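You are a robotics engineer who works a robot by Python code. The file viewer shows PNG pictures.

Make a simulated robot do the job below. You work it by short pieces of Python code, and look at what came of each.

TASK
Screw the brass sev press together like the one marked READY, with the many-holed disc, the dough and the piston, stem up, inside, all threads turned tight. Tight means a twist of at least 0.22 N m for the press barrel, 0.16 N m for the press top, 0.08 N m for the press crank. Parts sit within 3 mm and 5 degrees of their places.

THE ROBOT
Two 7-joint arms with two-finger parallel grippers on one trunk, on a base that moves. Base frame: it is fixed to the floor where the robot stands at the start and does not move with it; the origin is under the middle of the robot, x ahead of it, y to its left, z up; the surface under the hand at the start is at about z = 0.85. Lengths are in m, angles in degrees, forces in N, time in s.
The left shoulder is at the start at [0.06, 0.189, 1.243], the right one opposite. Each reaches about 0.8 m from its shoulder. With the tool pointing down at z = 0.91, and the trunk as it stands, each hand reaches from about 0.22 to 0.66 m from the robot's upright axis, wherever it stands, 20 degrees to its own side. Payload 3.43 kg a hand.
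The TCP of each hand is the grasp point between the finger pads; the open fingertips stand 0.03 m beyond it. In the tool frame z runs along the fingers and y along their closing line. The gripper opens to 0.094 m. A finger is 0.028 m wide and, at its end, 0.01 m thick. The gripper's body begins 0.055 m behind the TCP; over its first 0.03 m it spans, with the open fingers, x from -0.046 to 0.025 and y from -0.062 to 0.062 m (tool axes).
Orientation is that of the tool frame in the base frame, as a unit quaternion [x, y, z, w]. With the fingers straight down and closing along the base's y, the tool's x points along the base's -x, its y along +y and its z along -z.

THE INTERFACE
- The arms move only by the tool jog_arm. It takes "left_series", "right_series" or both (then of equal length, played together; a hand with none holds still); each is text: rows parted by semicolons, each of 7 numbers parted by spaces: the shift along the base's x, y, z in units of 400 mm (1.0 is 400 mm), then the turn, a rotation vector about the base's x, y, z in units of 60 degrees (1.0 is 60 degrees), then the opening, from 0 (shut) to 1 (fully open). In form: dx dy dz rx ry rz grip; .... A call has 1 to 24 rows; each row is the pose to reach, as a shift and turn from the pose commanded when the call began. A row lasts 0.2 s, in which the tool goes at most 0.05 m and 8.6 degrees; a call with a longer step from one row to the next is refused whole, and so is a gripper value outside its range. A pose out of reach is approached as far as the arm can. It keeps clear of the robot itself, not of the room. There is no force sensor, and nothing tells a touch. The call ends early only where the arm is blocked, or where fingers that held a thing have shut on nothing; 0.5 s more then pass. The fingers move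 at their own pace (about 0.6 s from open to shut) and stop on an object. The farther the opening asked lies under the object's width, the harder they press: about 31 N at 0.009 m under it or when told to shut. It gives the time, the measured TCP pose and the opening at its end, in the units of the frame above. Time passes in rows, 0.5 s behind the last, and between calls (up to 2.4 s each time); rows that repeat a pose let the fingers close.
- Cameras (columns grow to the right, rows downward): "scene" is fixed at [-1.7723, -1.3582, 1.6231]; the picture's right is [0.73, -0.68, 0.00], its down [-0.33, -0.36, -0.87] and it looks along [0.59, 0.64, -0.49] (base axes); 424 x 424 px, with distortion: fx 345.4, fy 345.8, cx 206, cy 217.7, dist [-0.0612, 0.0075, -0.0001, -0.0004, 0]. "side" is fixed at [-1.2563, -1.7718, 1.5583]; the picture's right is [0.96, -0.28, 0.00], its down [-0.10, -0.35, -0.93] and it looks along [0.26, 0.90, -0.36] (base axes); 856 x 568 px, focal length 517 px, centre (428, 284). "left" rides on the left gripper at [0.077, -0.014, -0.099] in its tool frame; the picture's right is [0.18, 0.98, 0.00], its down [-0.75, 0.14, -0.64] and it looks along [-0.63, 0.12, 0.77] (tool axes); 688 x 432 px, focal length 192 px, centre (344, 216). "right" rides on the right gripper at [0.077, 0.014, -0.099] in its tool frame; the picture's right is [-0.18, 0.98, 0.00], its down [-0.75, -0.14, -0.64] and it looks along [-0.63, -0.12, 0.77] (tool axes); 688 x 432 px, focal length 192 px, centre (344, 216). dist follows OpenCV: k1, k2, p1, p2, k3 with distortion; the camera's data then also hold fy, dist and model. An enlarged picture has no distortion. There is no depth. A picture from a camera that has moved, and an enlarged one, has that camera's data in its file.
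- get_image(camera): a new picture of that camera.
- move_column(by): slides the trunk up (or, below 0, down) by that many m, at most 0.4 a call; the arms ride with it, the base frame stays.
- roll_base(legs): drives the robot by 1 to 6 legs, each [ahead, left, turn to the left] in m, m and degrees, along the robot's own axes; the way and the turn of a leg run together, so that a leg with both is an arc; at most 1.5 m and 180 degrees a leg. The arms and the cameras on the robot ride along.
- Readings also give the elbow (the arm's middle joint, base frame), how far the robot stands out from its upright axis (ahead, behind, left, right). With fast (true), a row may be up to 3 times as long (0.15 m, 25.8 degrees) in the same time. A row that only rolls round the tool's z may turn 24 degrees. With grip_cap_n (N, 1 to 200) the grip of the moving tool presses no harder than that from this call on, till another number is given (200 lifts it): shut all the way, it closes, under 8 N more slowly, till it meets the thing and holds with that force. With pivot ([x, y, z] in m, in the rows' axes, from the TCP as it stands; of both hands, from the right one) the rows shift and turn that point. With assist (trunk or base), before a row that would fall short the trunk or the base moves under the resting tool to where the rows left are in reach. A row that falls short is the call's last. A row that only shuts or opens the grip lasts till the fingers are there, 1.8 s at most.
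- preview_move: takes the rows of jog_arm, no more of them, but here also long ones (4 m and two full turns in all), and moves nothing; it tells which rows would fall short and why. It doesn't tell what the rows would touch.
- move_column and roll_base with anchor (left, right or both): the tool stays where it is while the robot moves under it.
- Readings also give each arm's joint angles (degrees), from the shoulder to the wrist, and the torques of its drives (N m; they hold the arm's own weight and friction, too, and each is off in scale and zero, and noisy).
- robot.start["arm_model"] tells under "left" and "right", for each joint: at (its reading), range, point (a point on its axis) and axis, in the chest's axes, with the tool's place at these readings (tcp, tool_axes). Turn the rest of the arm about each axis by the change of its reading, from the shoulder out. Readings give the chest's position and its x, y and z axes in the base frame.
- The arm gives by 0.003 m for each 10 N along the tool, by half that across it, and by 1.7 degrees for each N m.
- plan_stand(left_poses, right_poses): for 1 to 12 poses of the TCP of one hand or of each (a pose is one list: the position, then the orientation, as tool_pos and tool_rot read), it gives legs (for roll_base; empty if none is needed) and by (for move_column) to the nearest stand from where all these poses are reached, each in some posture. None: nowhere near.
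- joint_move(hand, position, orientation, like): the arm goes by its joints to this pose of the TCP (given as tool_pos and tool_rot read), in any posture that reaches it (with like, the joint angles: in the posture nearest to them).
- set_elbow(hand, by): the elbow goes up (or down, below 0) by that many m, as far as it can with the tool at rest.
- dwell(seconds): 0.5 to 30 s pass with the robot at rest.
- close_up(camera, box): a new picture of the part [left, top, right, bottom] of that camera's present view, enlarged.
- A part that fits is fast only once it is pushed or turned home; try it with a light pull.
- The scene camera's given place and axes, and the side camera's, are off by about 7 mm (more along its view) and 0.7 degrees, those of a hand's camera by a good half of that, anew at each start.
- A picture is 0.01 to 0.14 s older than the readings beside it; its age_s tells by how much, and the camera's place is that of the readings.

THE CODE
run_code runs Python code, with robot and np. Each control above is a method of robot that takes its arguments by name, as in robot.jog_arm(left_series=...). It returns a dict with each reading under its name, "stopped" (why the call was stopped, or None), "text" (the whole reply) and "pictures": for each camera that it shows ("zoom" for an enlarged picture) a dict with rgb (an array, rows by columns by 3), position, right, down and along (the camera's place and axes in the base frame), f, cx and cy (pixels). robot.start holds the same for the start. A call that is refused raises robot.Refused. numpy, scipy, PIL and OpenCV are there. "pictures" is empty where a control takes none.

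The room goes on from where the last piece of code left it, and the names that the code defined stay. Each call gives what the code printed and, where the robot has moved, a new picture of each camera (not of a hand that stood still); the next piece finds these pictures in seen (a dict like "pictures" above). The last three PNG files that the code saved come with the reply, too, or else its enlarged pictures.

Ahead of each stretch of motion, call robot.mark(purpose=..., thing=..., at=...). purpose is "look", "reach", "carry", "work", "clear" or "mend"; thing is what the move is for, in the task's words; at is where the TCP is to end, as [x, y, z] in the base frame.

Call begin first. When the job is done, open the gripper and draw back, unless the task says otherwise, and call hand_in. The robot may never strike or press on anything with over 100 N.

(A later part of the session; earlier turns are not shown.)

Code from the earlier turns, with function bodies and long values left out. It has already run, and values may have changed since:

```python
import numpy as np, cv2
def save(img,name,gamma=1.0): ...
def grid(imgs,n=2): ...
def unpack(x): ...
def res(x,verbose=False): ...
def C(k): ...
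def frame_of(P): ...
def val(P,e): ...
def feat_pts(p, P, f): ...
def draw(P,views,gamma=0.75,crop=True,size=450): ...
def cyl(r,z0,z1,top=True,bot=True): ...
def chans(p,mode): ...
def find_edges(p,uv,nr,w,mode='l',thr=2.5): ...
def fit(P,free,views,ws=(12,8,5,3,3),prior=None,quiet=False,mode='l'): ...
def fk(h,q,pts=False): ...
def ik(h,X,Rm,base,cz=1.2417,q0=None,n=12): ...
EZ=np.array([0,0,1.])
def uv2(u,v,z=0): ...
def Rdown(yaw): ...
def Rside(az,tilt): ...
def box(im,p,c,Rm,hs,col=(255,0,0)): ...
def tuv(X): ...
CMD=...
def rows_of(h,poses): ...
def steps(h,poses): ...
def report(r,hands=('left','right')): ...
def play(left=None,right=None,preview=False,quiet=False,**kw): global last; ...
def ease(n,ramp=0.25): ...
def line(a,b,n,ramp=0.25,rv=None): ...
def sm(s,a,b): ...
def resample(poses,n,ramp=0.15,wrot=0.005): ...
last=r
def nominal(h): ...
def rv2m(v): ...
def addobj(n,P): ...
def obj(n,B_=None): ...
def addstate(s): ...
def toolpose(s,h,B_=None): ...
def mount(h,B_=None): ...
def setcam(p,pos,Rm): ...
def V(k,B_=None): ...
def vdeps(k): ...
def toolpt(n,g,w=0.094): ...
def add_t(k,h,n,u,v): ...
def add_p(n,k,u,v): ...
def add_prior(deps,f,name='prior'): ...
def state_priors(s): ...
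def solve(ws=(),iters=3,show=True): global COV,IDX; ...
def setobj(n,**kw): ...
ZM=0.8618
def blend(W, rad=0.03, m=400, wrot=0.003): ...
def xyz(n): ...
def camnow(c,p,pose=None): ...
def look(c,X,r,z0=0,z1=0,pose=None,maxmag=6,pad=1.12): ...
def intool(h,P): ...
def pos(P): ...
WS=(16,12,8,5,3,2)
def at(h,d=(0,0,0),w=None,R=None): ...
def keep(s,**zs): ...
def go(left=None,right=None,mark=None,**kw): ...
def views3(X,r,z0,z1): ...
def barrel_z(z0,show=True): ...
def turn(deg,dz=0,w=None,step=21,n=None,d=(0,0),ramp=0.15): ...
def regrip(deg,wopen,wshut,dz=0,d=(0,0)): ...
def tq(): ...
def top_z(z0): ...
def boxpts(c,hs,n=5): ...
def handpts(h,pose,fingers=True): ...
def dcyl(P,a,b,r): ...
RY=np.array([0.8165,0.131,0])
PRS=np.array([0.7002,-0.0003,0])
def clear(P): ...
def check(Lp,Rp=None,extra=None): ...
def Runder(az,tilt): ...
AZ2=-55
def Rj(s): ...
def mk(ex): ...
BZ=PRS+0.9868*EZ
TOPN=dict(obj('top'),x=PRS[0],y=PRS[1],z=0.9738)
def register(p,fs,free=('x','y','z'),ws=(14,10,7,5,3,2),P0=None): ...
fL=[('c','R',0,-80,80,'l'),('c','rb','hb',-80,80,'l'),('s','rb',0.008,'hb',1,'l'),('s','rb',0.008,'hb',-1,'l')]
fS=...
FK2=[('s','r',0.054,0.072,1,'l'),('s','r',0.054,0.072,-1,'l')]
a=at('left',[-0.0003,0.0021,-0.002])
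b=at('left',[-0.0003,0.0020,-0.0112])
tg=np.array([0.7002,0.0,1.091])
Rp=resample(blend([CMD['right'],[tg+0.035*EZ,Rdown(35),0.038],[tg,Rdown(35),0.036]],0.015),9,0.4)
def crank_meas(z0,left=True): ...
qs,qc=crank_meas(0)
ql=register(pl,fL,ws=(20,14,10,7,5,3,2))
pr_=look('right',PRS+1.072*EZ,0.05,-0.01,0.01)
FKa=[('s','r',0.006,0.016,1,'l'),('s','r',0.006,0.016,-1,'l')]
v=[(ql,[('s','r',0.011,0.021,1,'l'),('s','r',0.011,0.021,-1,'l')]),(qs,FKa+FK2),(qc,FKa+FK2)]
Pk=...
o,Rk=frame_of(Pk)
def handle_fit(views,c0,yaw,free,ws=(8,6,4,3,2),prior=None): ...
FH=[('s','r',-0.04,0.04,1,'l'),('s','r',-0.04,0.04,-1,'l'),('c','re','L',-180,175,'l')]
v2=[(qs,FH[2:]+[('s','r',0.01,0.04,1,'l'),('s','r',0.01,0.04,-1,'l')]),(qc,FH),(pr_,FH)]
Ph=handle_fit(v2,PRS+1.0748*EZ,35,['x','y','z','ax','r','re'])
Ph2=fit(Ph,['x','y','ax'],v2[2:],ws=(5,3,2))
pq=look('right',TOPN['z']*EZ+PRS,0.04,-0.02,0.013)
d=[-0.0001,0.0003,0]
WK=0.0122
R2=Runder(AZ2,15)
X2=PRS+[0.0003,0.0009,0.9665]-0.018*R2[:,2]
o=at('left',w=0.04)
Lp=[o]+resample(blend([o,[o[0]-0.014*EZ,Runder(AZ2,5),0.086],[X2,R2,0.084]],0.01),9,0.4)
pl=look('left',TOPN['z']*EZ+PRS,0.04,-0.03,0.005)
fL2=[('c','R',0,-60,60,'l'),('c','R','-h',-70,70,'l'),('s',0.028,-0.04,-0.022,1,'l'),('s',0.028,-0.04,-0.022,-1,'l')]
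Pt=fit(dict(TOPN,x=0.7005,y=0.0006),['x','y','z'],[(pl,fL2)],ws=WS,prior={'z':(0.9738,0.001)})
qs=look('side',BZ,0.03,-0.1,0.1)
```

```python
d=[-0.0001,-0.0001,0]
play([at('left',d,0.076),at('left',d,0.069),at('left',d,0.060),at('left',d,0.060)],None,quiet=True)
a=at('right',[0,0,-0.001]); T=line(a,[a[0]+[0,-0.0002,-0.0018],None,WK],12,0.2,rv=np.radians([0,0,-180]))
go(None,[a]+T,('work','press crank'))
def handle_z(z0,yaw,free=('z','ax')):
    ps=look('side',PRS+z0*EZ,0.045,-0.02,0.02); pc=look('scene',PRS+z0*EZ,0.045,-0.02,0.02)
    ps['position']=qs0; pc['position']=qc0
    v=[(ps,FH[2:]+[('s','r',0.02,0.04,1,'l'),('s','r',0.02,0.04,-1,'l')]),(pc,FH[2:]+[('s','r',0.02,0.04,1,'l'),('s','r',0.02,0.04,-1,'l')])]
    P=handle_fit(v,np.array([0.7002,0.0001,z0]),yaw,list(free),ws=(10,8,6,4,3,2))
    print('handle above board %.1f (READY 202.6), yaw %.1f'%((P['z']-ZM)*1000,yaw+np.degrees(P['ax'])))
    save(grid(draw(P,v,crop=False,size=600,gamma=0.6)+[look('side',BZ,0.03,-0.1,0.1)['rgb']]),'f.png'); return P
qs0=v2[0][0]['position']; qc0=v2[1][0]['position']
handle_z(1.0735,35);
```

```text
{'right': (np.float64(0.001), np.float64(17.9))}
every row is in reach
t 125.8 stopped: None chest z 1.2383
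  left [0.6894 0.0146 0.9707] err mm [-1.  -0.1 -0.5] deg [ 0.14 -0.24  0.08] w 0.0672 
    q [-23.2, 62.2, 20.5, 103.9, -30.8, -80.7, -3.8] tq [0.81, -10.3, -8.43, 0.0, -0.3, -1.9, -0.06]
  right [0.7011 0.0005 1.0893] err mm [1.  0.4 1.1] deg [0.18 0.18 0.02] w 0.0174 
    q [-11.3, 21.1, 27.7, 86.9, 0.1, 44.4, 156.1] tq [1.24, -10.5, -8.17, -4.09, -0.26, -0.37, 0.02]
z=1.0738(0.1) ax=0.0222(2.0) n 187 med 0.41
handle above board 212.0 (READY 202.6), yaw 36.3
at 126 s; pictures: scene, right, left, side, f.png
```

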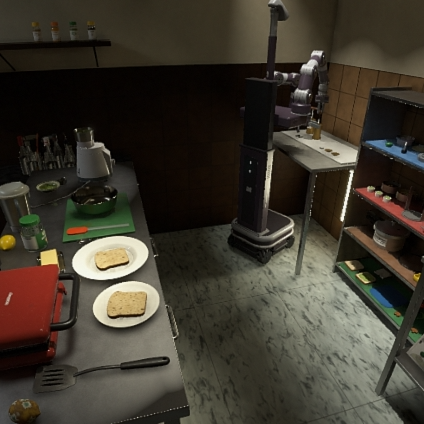

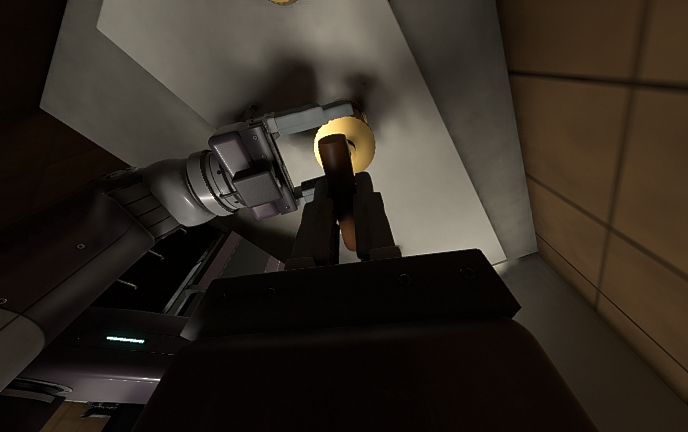

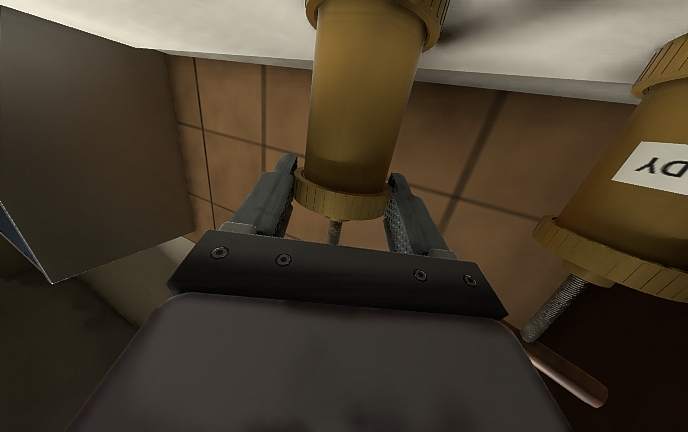

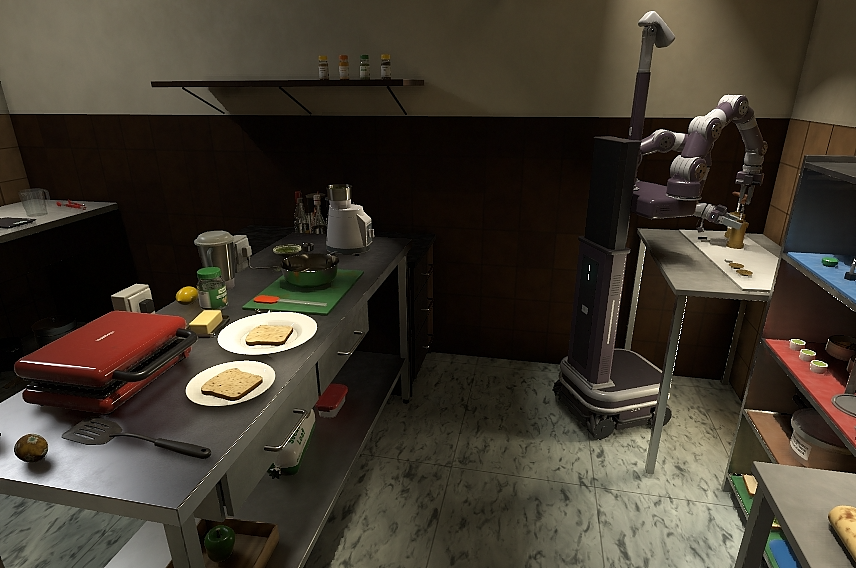

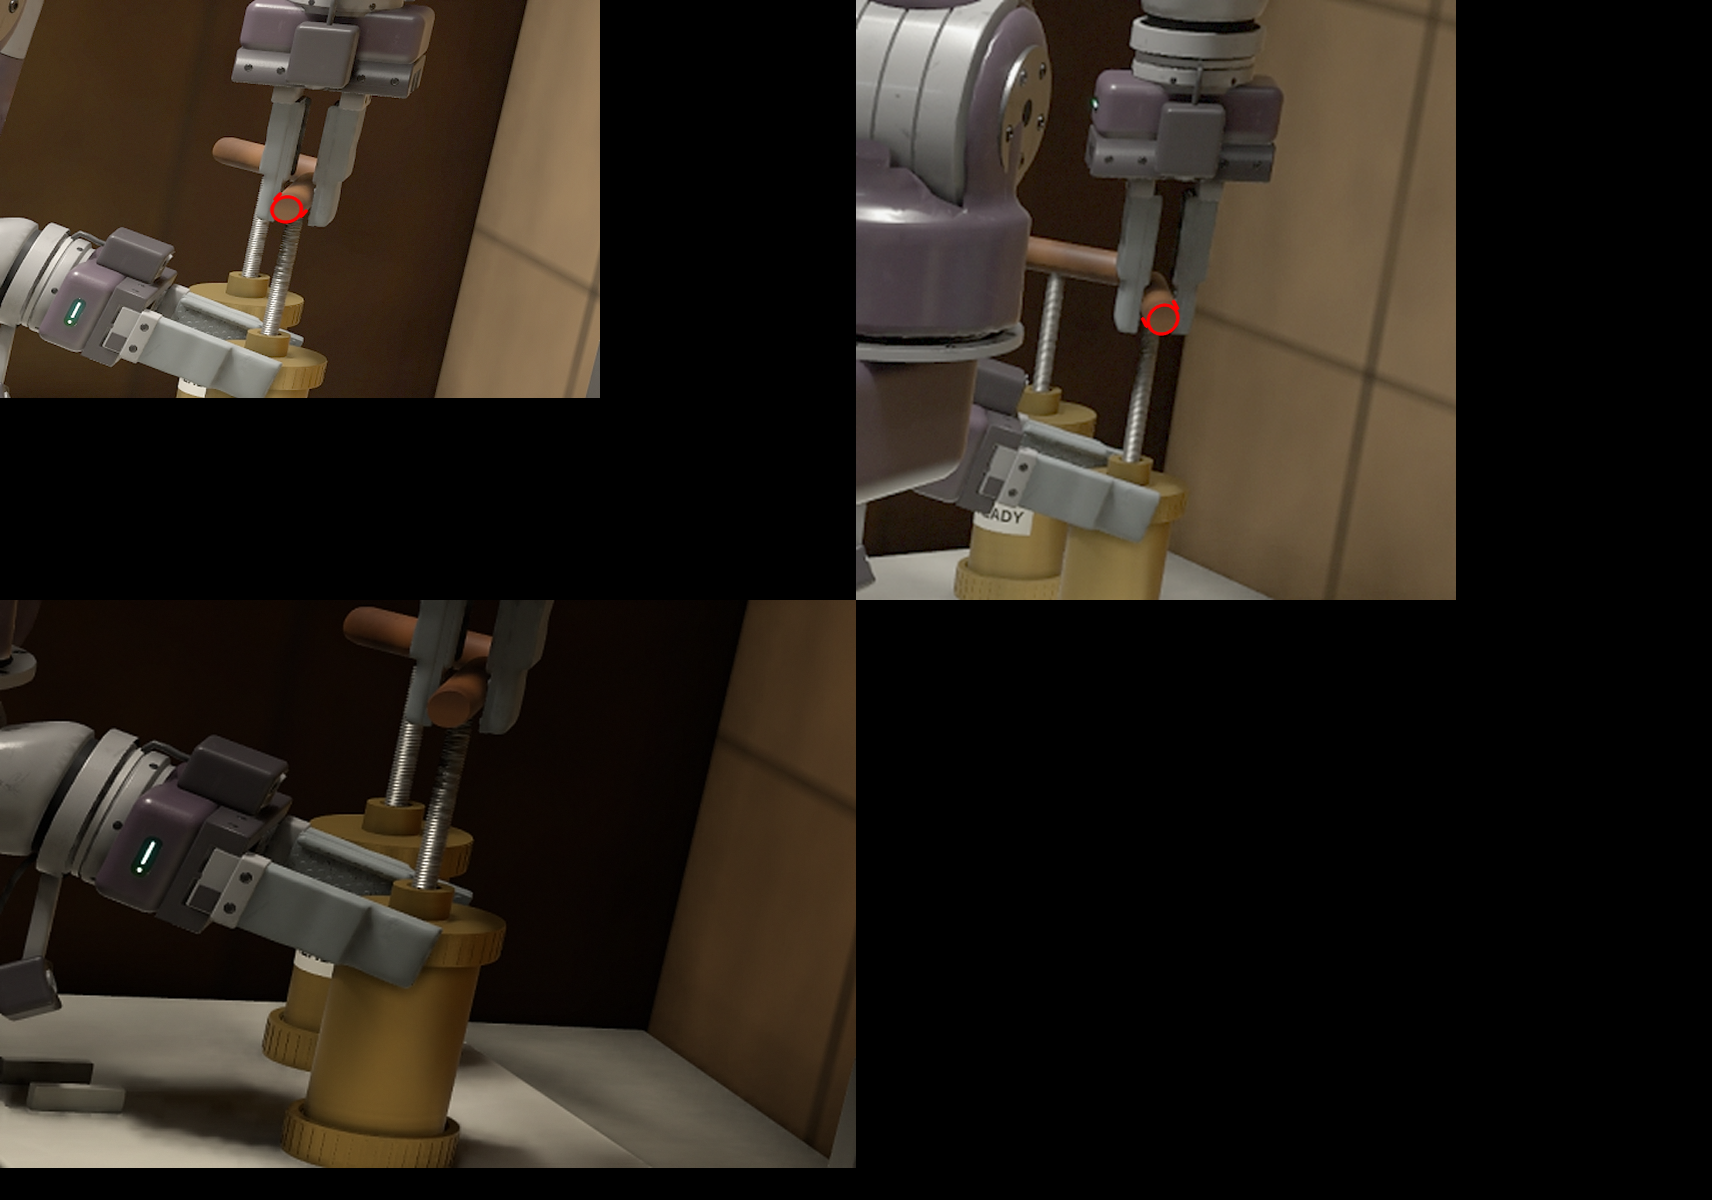

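```python
KC=np.array([0.7002,0.0001,0]); RS=0.039
def circ(phi,z): return KC+[RS*np.cos(np.radians(phi)),RS*np.sin(np.radians(phi)),z]
o=at('right',w=0.03)
Wr=[o,[o[0]*[1,1,0]+1.124*EZ,o[1],0.03],[circ(285,1.124),Rdown(-100),0.0],[circ(285,1.093),Rdown(-90),0.0]]
Rp=[o]+resample(blend(Wr,0.008),12,0.3,wrot=0.0015)
for p in Rp: print(p[0],round(p[2],3),round(1000*dcyl(handpts('right',p),KC+1.0738*EZ+0.045*Rdown(35)[:,0],KC+1.0738*EZ-0.045*Rdown(35)[:,0],0.009),1))
go(None,Rp,('reach','press crank'))
handle_z(1.0738,35);
```

```text
[0.7001 0.0001 1.0882] 0.03 6.1
[0.7001 0.0001 1.092 ] 0.03 5.9
[0.7001 0.0001 1.1002] 0.03 6.1
[0.7001 0.0001 1.1129] 0.03 8.5
[ 0.701  -0.0033  1.124 ] 0.027 13.3
[ 0.7031 -0.011   1.124 ] 0.021 11.2
[ 0.7052 -0.0186  1.124 ] 0.015 11.2
[ 0.7073 -0.0263  1.124 ] 0.009 12.1
[ 0.7093 -0.034   1.124 ] 0.003 16.4
[ 0.7103 -0.0376  1.1152] 0.0 13.6
[ 0.7103 -0.0376  1.1038] 0.0 10.5
[ 0.7103 -0.0376  1.0964] 0.0 10.5
[ 0.7103 -0.0376  1.093 ] 0.0 9.9
{'right': (np.float64(0.0126), np.float64(9.2))}
every row is in reach
Traceback (most recent call last):
  File "code62", line 8, in <module>
    go(None,Rp,('reach','press crank'))
    ~~^^^^^^^^^^^^^^^^^^^^^^^^^^^^^^^^^
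  File "code31", line 7, in go
    return play(left,right,**kw)
  File "code15", line 29, in play
    r=robot.jog_arm(**a,**kw); last=r
Refused: row 6 steps farther than a row can; nothing moved
at 126 s; pictures: scene, side
```

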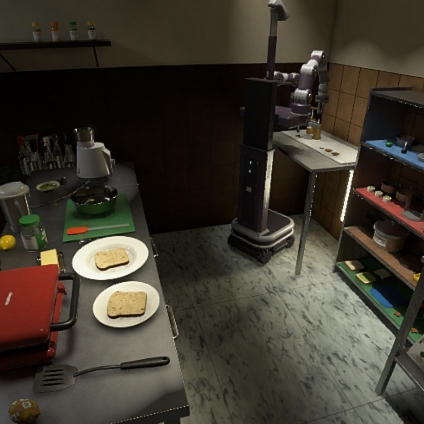

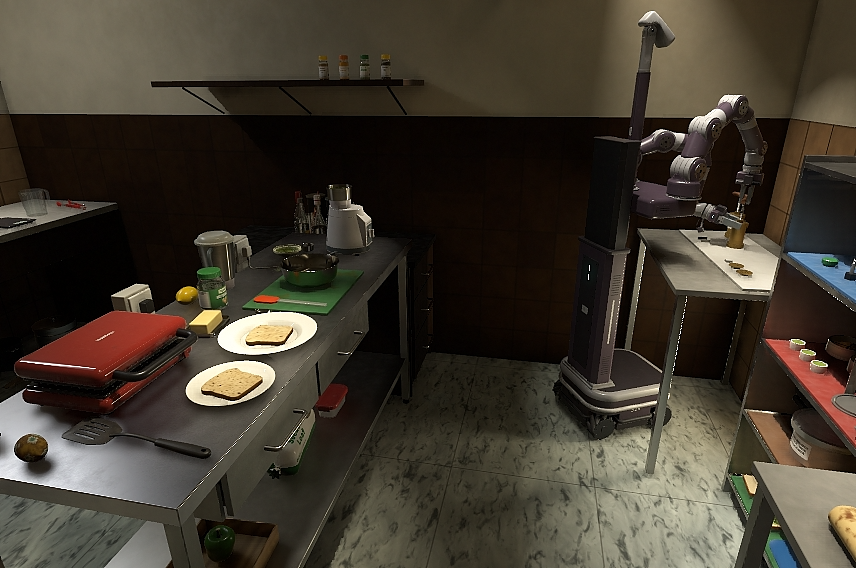

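```python
Rp=[o]+resample(blend(Wr,0.008),13,0.3,wrot=0.0018)
go(None,Rp,('reach','press crank'))
handle_z(1.0738,35);
```

```text
{'right': (np.float64(0.0128), np.float64(8.0))}
every row is in reach
t 129.3 stopped: None chest z 1.2383
  left [0.6894 0.0148 0.9707] err mm [-1.   0.1 -0.5] deg [ 0.11 -0.14  0.2 ] w 0.0672 
    q [-23.2, 62.2, 20.5, 104.0, -30.9, -80.8, -3.8] tq [-0.1, -10.5, -9.46, -0.24, -0.33, -1.84, -0.09]
  right [ 0.7091 -0.0389  1.0926] err mm [-1.2 -1.3 -0.4] deg [-0.32  0.16  0.16] w 0.0 
    q [-6.0, 21.4, 27.1, 86.3, -0.3, 45.3, 96.0] tq [0.22, -12.42, -9.75, -4.68, 0.1, -0.11, 0.03]
z=1.0740(0.1) ax=0.0066(2.0) n 180 med 0.3
handle above board 212.2 (READY 202.6), yaw 35.4
at 129 s; pictures: scene, right, side, f.png
```

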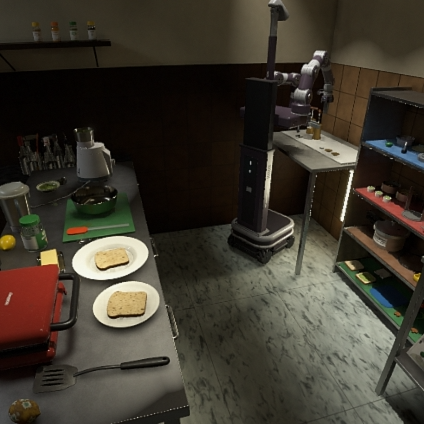

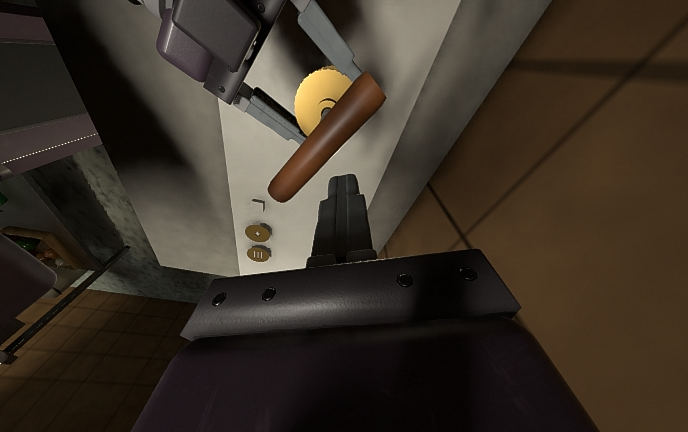

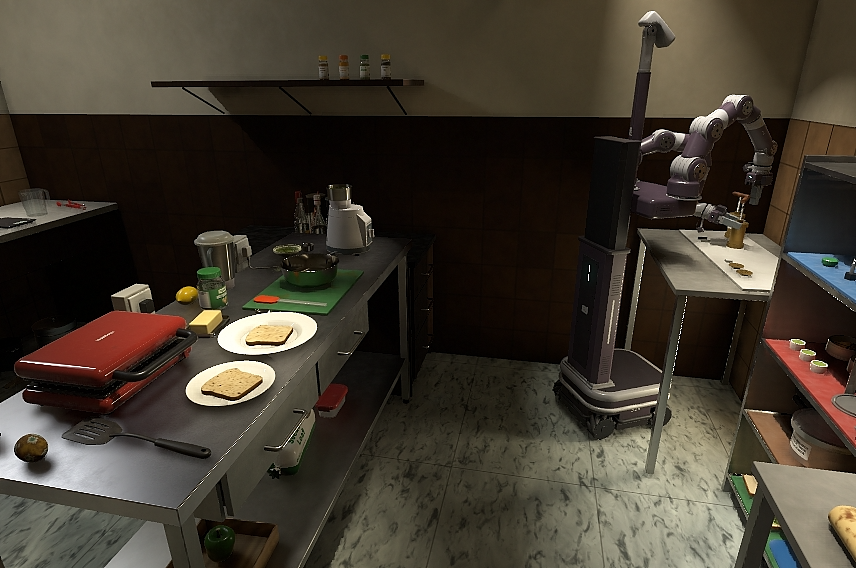

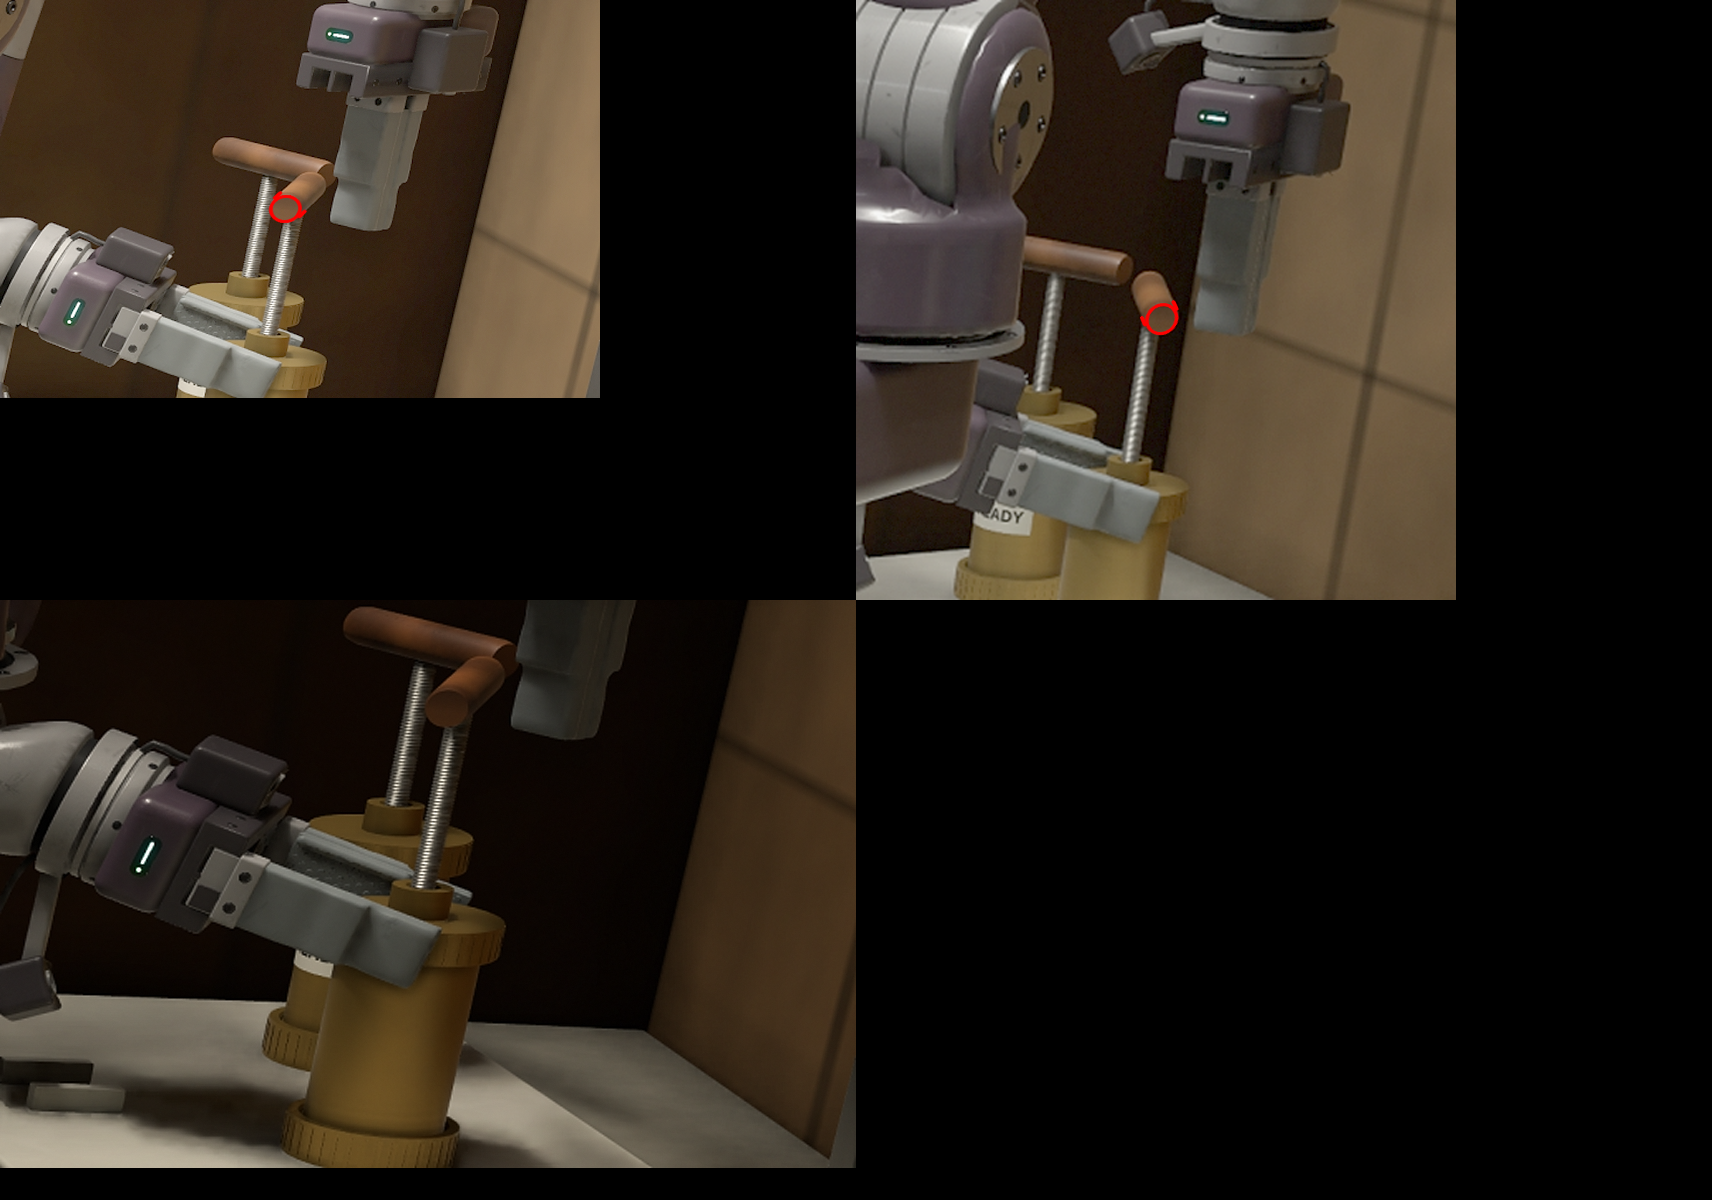

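```python
def spin(phi0,phi1,y0,y1,dz,n,ramp=0.12):
    z0=CMD['right'][0][2]
    return [[circ(phi0+(phi1-phi0)*s,z0+dz*s),Rdown(y0+(y1-y0)*s),0.0] for s in ease(n,ramp)]
go(None,spin(285,-115,-90,35,-0.003,22),('work','press crank'))
handle_z(1.071,35)
# READY's handle, measured the same way
ps=look('side',RY+1.02*EZ,0.045,-0.06,0.055); pc=look('scene',RY+1.02*EZ,0.045,-0.06,0.055)
fr_=[('c','rb','hb',-90,90,'l'),('c','rb',0,-80,80,'l'),('s','rb',0,'hb',1,'l'),('s','rb',0,'hb',-1,'l')]
Pt=fit(dict(TOPN,x=RY[0],y=RY[1]),['y','z'],[(ps,fr_),(pc,fr_)],ws=(4,3,2))
Phr=handle_fit([(ps,FH),(pc,FH)],np.array([Pt['x'],Pt['y'],1.0645]),84,['z','ax']); print('READY handle above its top face',(Phr['z']-Pt['z'])*1000,'-> above board',(Phr['z']-Pt['z'])*1000+112)
save(grid(draw(Phr,[(ps,FH),(pc,FH)])),'g.png')
```

```text
{'right': (np.float64(0.0136), np.float64(6.3))}
every row is in reach
t 134.0 stopped: None chest z 1.2383
  left [0.6893 0.0148 0.9707] err mm [-1.1  0.1 -0.5] deg [ 0.22 -0.09  0.09] w 0.0672 
    q [-23.1, 62.2, 20.5, 104.0, -30.9, -80.8, -3.8] tq [0.01, -10.63, -9.36, -0.13, -0.35, -1.93, -0.04]
  right [ 0.6833 -0.0347  1.0905] err mm [-0.4  0.5  0.5] deg [-0.15 -0.29  0.38] w 0.0 
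    q [-6.8, 16.5, 29.6, 92.3, -0.1, 41.2, -28.5] tq [0.71, -10.81, -9.67, -4.54, 0.15, 0.12, -0.05]
z=1.0710(0.1) ax=0.0311(2.0) n 177 med 0.28
handle above board 209.2 (READY 202.6), yaw 36.8
y=0.1304(0.1) z=0.9739(0.1) n 176 med 0.25
z=1.0638(0.1) ax=0.0429(4.6) n 134 med 0.25
READY handle above its top face 89.94403119061501 -> above board 201.94403119061502
at 134 s; pictures: scene, right, side, f.png, g.png
```

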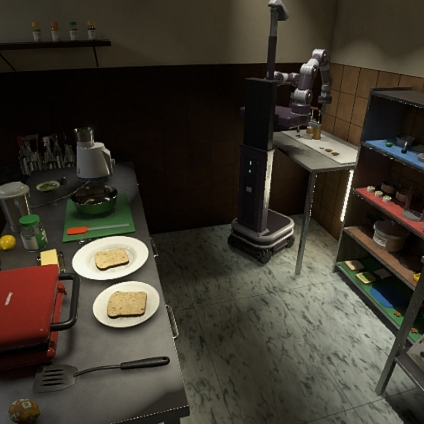

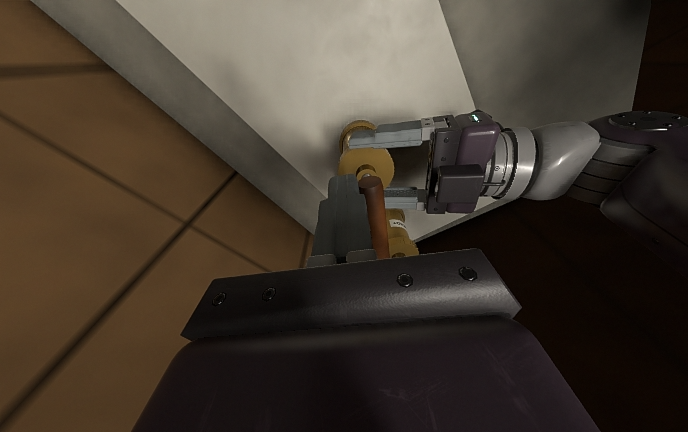

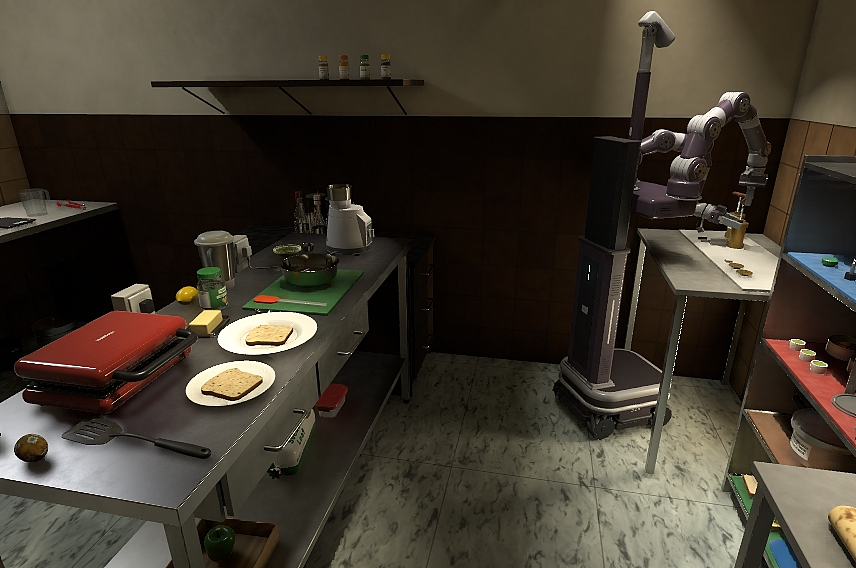

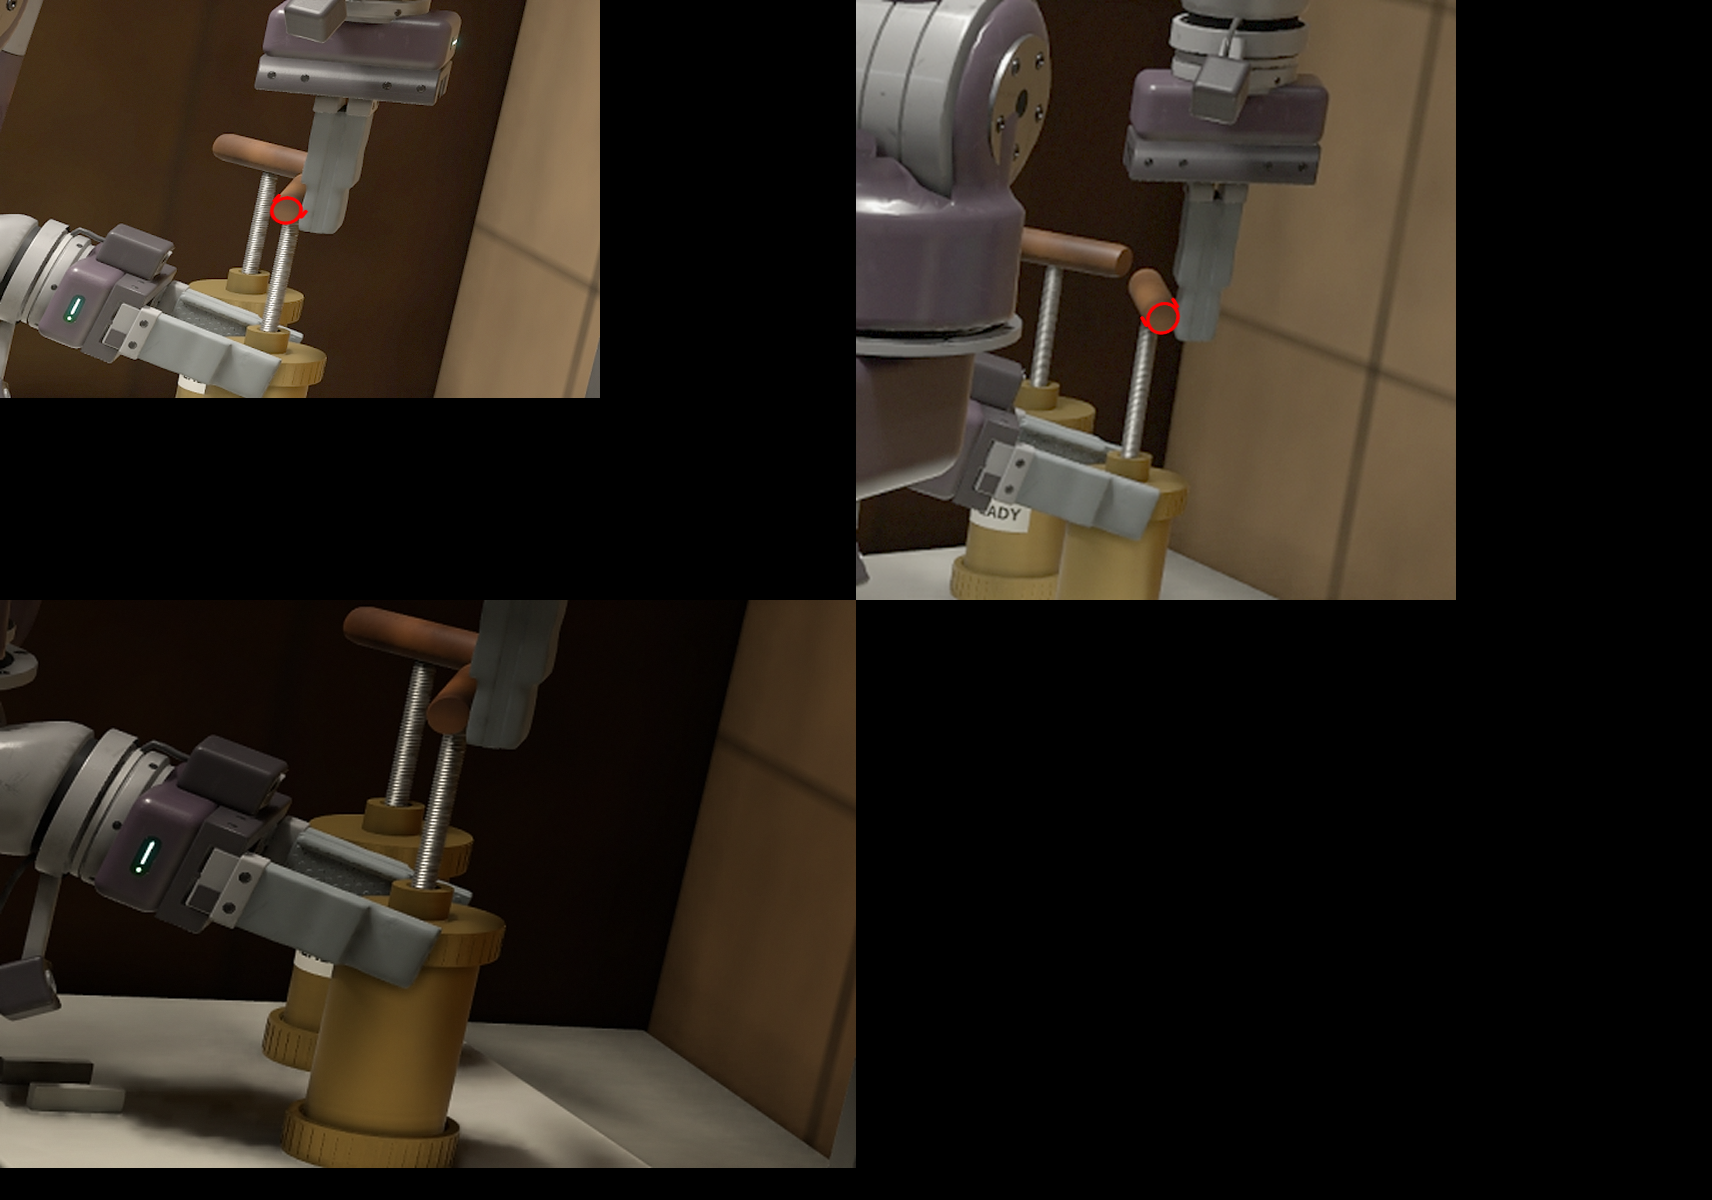

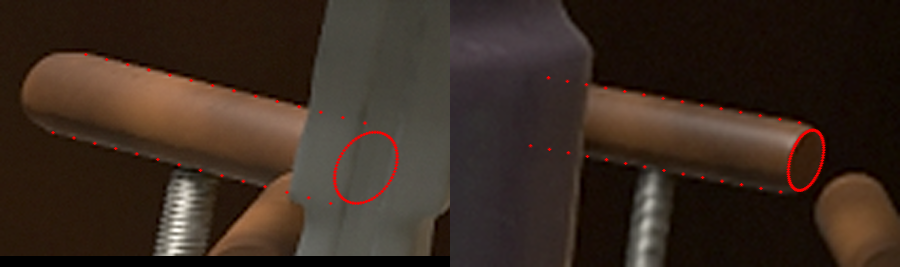

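```python
go(None,spin(-115,-735,35,135,-0.0052,24,0.1),('work','press crank'))
def handle_r(z0,yaw):
    p=look('right',KC+z0*EZ,0.05,-0.01,0.01); ps=look('side',KC+z0*EZ,0.05,-0.02,0.02); pc=look('scene',KC+z0*EZ,0.05,-0.02,0.02); ps['position']=qs0; pc['position']=qc0
    v=[(ps,FH[:2]),(pc,FH[:2])]; P=handle_fit(v,KC+z0*EZ,yaw,['z'],ws=(10,8,6,4,3,2))
    Q=fit(P,['ax'],[(p,FH)],ws=(20,14,10,6),quiet=True); Q=fit(Q,['x','y','ax'],[(p,FH)],ws=(8,6,4,3,2))
    print('handle above board %.1f, yaw %.1f'%((P['z']-ZM)*1000,yaw+np.degrees(Q['ax'])),'in tool',intool('right',Q))
    save(grid(draw(P,v,crop=False,size=600,gamma=0.6)+draw(Q,[(p,FH)],crop=False,size=600,gamma=0.5)),'f.png'); return Q
Q=handle_r(1.0658,136)
```

```text
{'right': (np.float64(0.0189), np.float64(4.5))}
every row is in reach
t 139.2 stopped: None chest z 1.2381
  left [0.6893 0.0148 0.9707] err mm [-1.1  0.1 -0.5] deg [ 0.22 -0.09  0.09] w 0.0672 
    q [-23.2, 62.2, 20.5, 104.1, -30.9, -80.8, -3.9] tq [0.11, -10.36, -9.18, -0.56, -0.23, -2.04, -0.08]
  right [ 0.7376 -0.0115  1.0844] err mm [-0.3 -1.5 -0.4] deg [0.15 0.06 0.08] w 0.0 
    q [-8.8, 28.3, 24.7, 78.9, 0.2, 48.0, -126.5] tq [-0.16, -13.26, -9.63, -4.4, -0.04, 0.06, -0.02]
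z=1.0659(0.1) n 57 med 0.27
x=0.7001(0.1) y=0.0018(0.1) ax=-0.0259(2.6) n 38 med 0.53
handle above board 204.1, yaw 134.5 in tool [-35.0473  18.3385  18.8555]
at 139 s; pictures: scene, right, side, f.png
```

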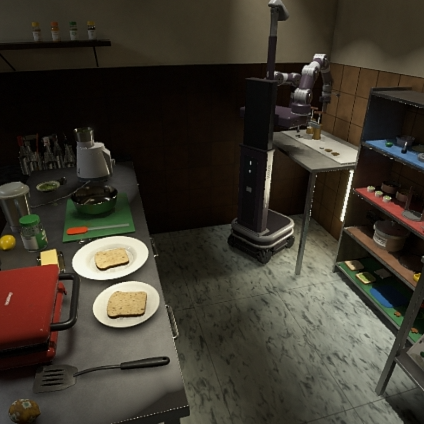

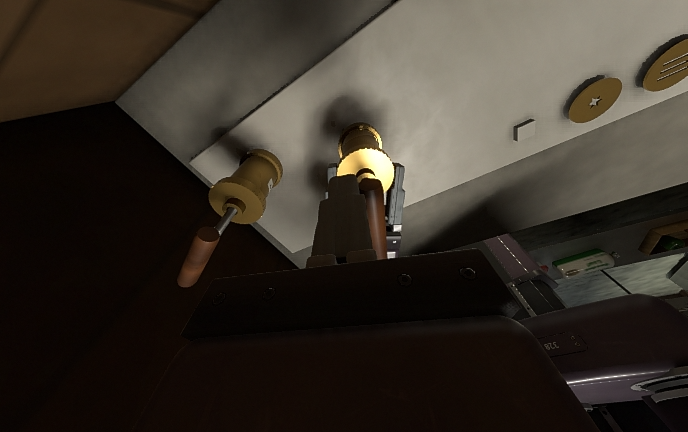

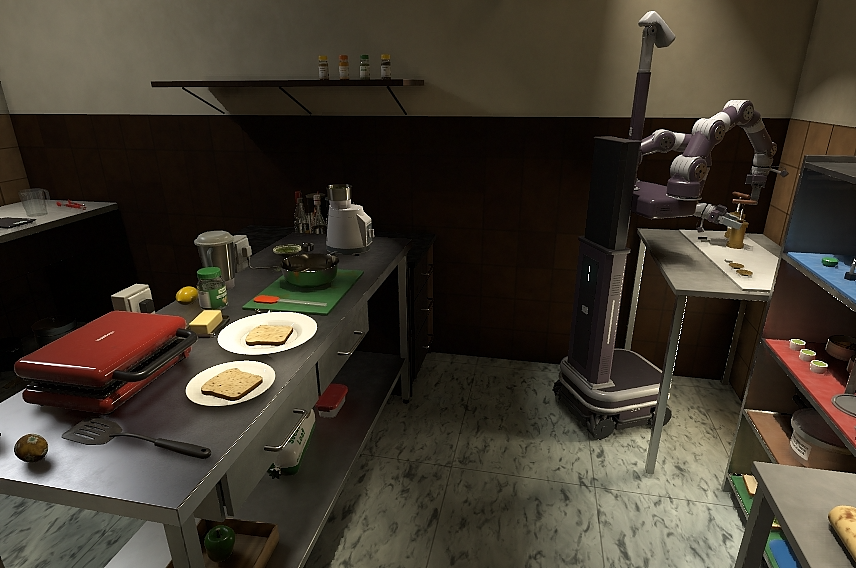

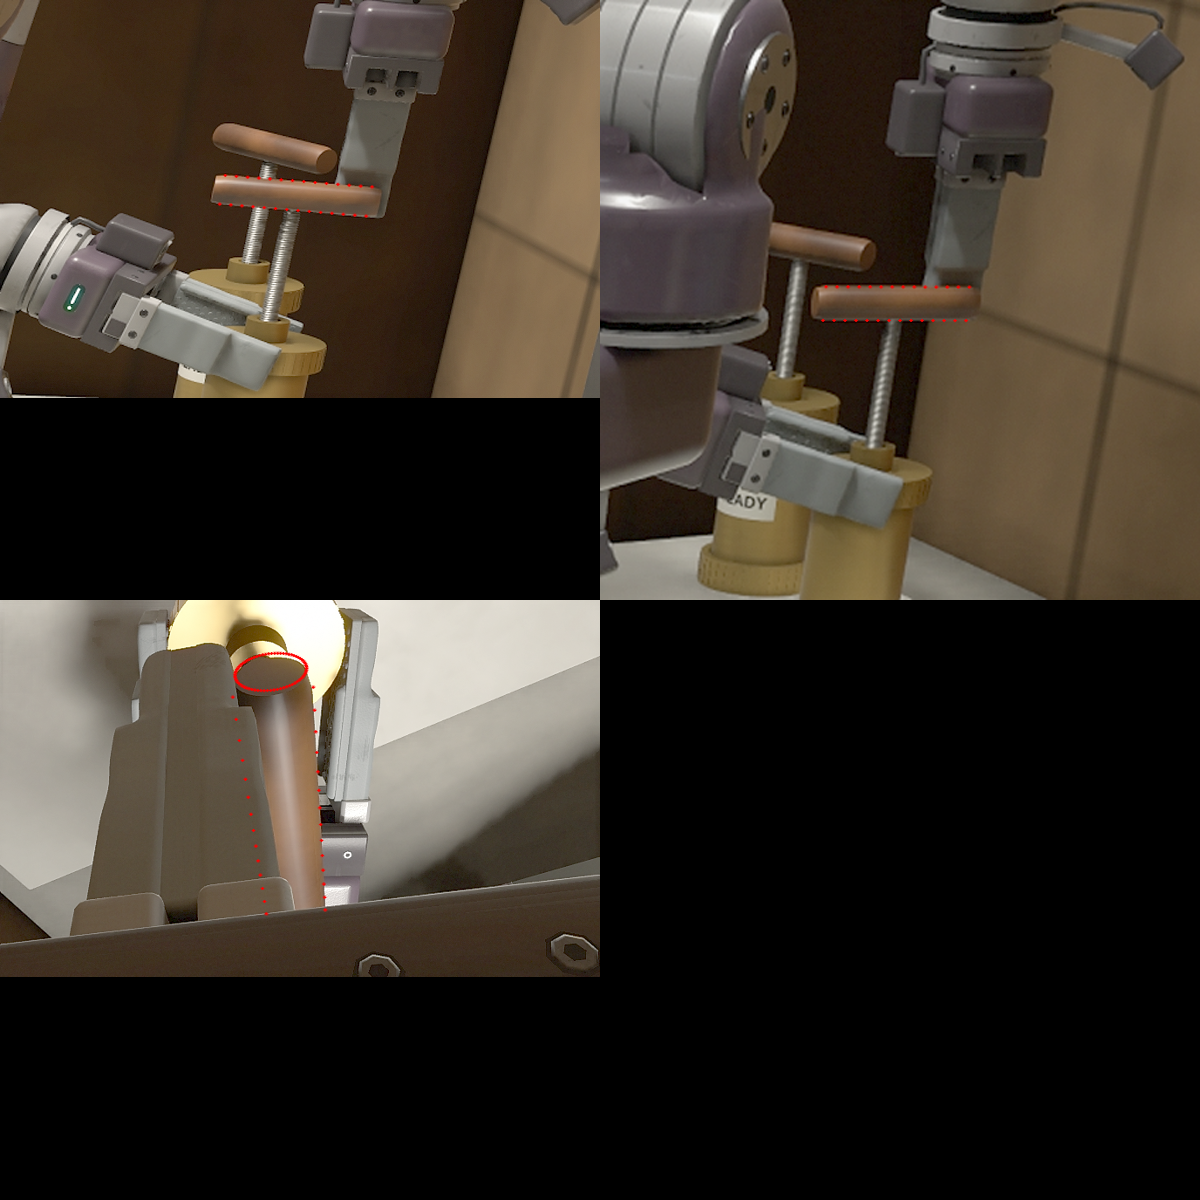

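```python
a=at('right',[0.002,0.002,0.03]); tg=KC+[0,0.0003,1.0835]
Wr=[CMD['right'],a,[tg*[1,1,0]+a[0][2]*EZ,Rdown(135),0.034],[tg,Rdown(135),0.034]]
go(None,resample(blend(Wr,0.008),11,0.3),('reach','press crank'))
Q=handle_r(1.0659,135)
def rel_h(c,z0,yaw):
    out=[];ims=[]
    for cam in('side','scene'):
        p=look(cam,c+1.02*EZ,0.03,-0.05,0.055)
        Pt=fit(dict(TOPN,x=c[0],y=c[1]),['y','z'],[(p,fr_)],ws=(4,3,2),quiet=True)
        fh=[('s','r',-0.038,-0.018,s,'l') for s in(1,-1)]+[('s','r',0.018,0.038,s,'l') for s in(1,-1)]
        Ph=handle_fit([(p,fh)],np.array([Pt['x'],Pt['y'],z0]),yaw,['z','r','ax'],ws=(5,4,3,2)); out.append(round((Ph['z']-Pt['z'])*1000,2)); ims+=draw(Ph,[(p,fh)],size=330,gamma=0.6)+draw(Pt,[(p,fr_)],size=330)
    return out,ims
a1,i1=rel_h(KC,1.0659,135); a2,i2=rel_h(RY,1.0638,86); print('mine',a1,'READY',a2); save(grid(i1+i2,4),'g.png')
```

```text
{'right': (np.float64(0.0115), np.float64(0.0))}
every row is in reach
t 141.9 stopped: None chest z 1.2381
  left [0.6893 0.0148 0.9707] err mm [-1.1  0.1 -0.5] deg [ 0.24 -0.   -0.09] w 0.0672 
    q [-23.2, 62.2, 20.5, 104.0, -30.9, -80.7, -3.8] tq [0.05, -10.53, -9.4, -0.45, -0.28, -1.89, -0.09]
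  right [ 0.7    -0.0007  1.0831] err mm [-0.2 -1.1 -0.4] deg [ 0.11 -0.04 -0.03] w 0.0352 
    q [-11.3, 21.5, 28.2, 87.1, 0.1, 43.1, -123.9] tq [0.52, -11.69, -9.54, -4.54, 0.08, -0.09, -0.05]
z=1.0670(0.2) n 37 med 0.63
x=0.6998(0.1) y=-0.0001(0.1) ax=0.0713(3.1) n 52 med 0.66
handle above board 205.2, yaw 139.1 in tool [ 0.0402  0.6558 16.5432]
z=1.0658(0.1) r=0.0092(0.1) ax=-0.2347(11.0) n 57 med 0.24
z=1.0660(0.2) r=0.0089(0.2) ax=-0.1680(17.8) n 55 med 0.44
z=1.0636(0.1) r=0.0092(0.1) ax=-0.0023(16.4) n 32 med 0.18
z=1.0638(0.2) r=0.0093(0.1) ax=-0.0090(17.0) n 39 med 0.24
mine [92.32, 91.94] READY [90.02, 89.7]
at 142 s; pictures: scene, right, side, f.png, g.png
```

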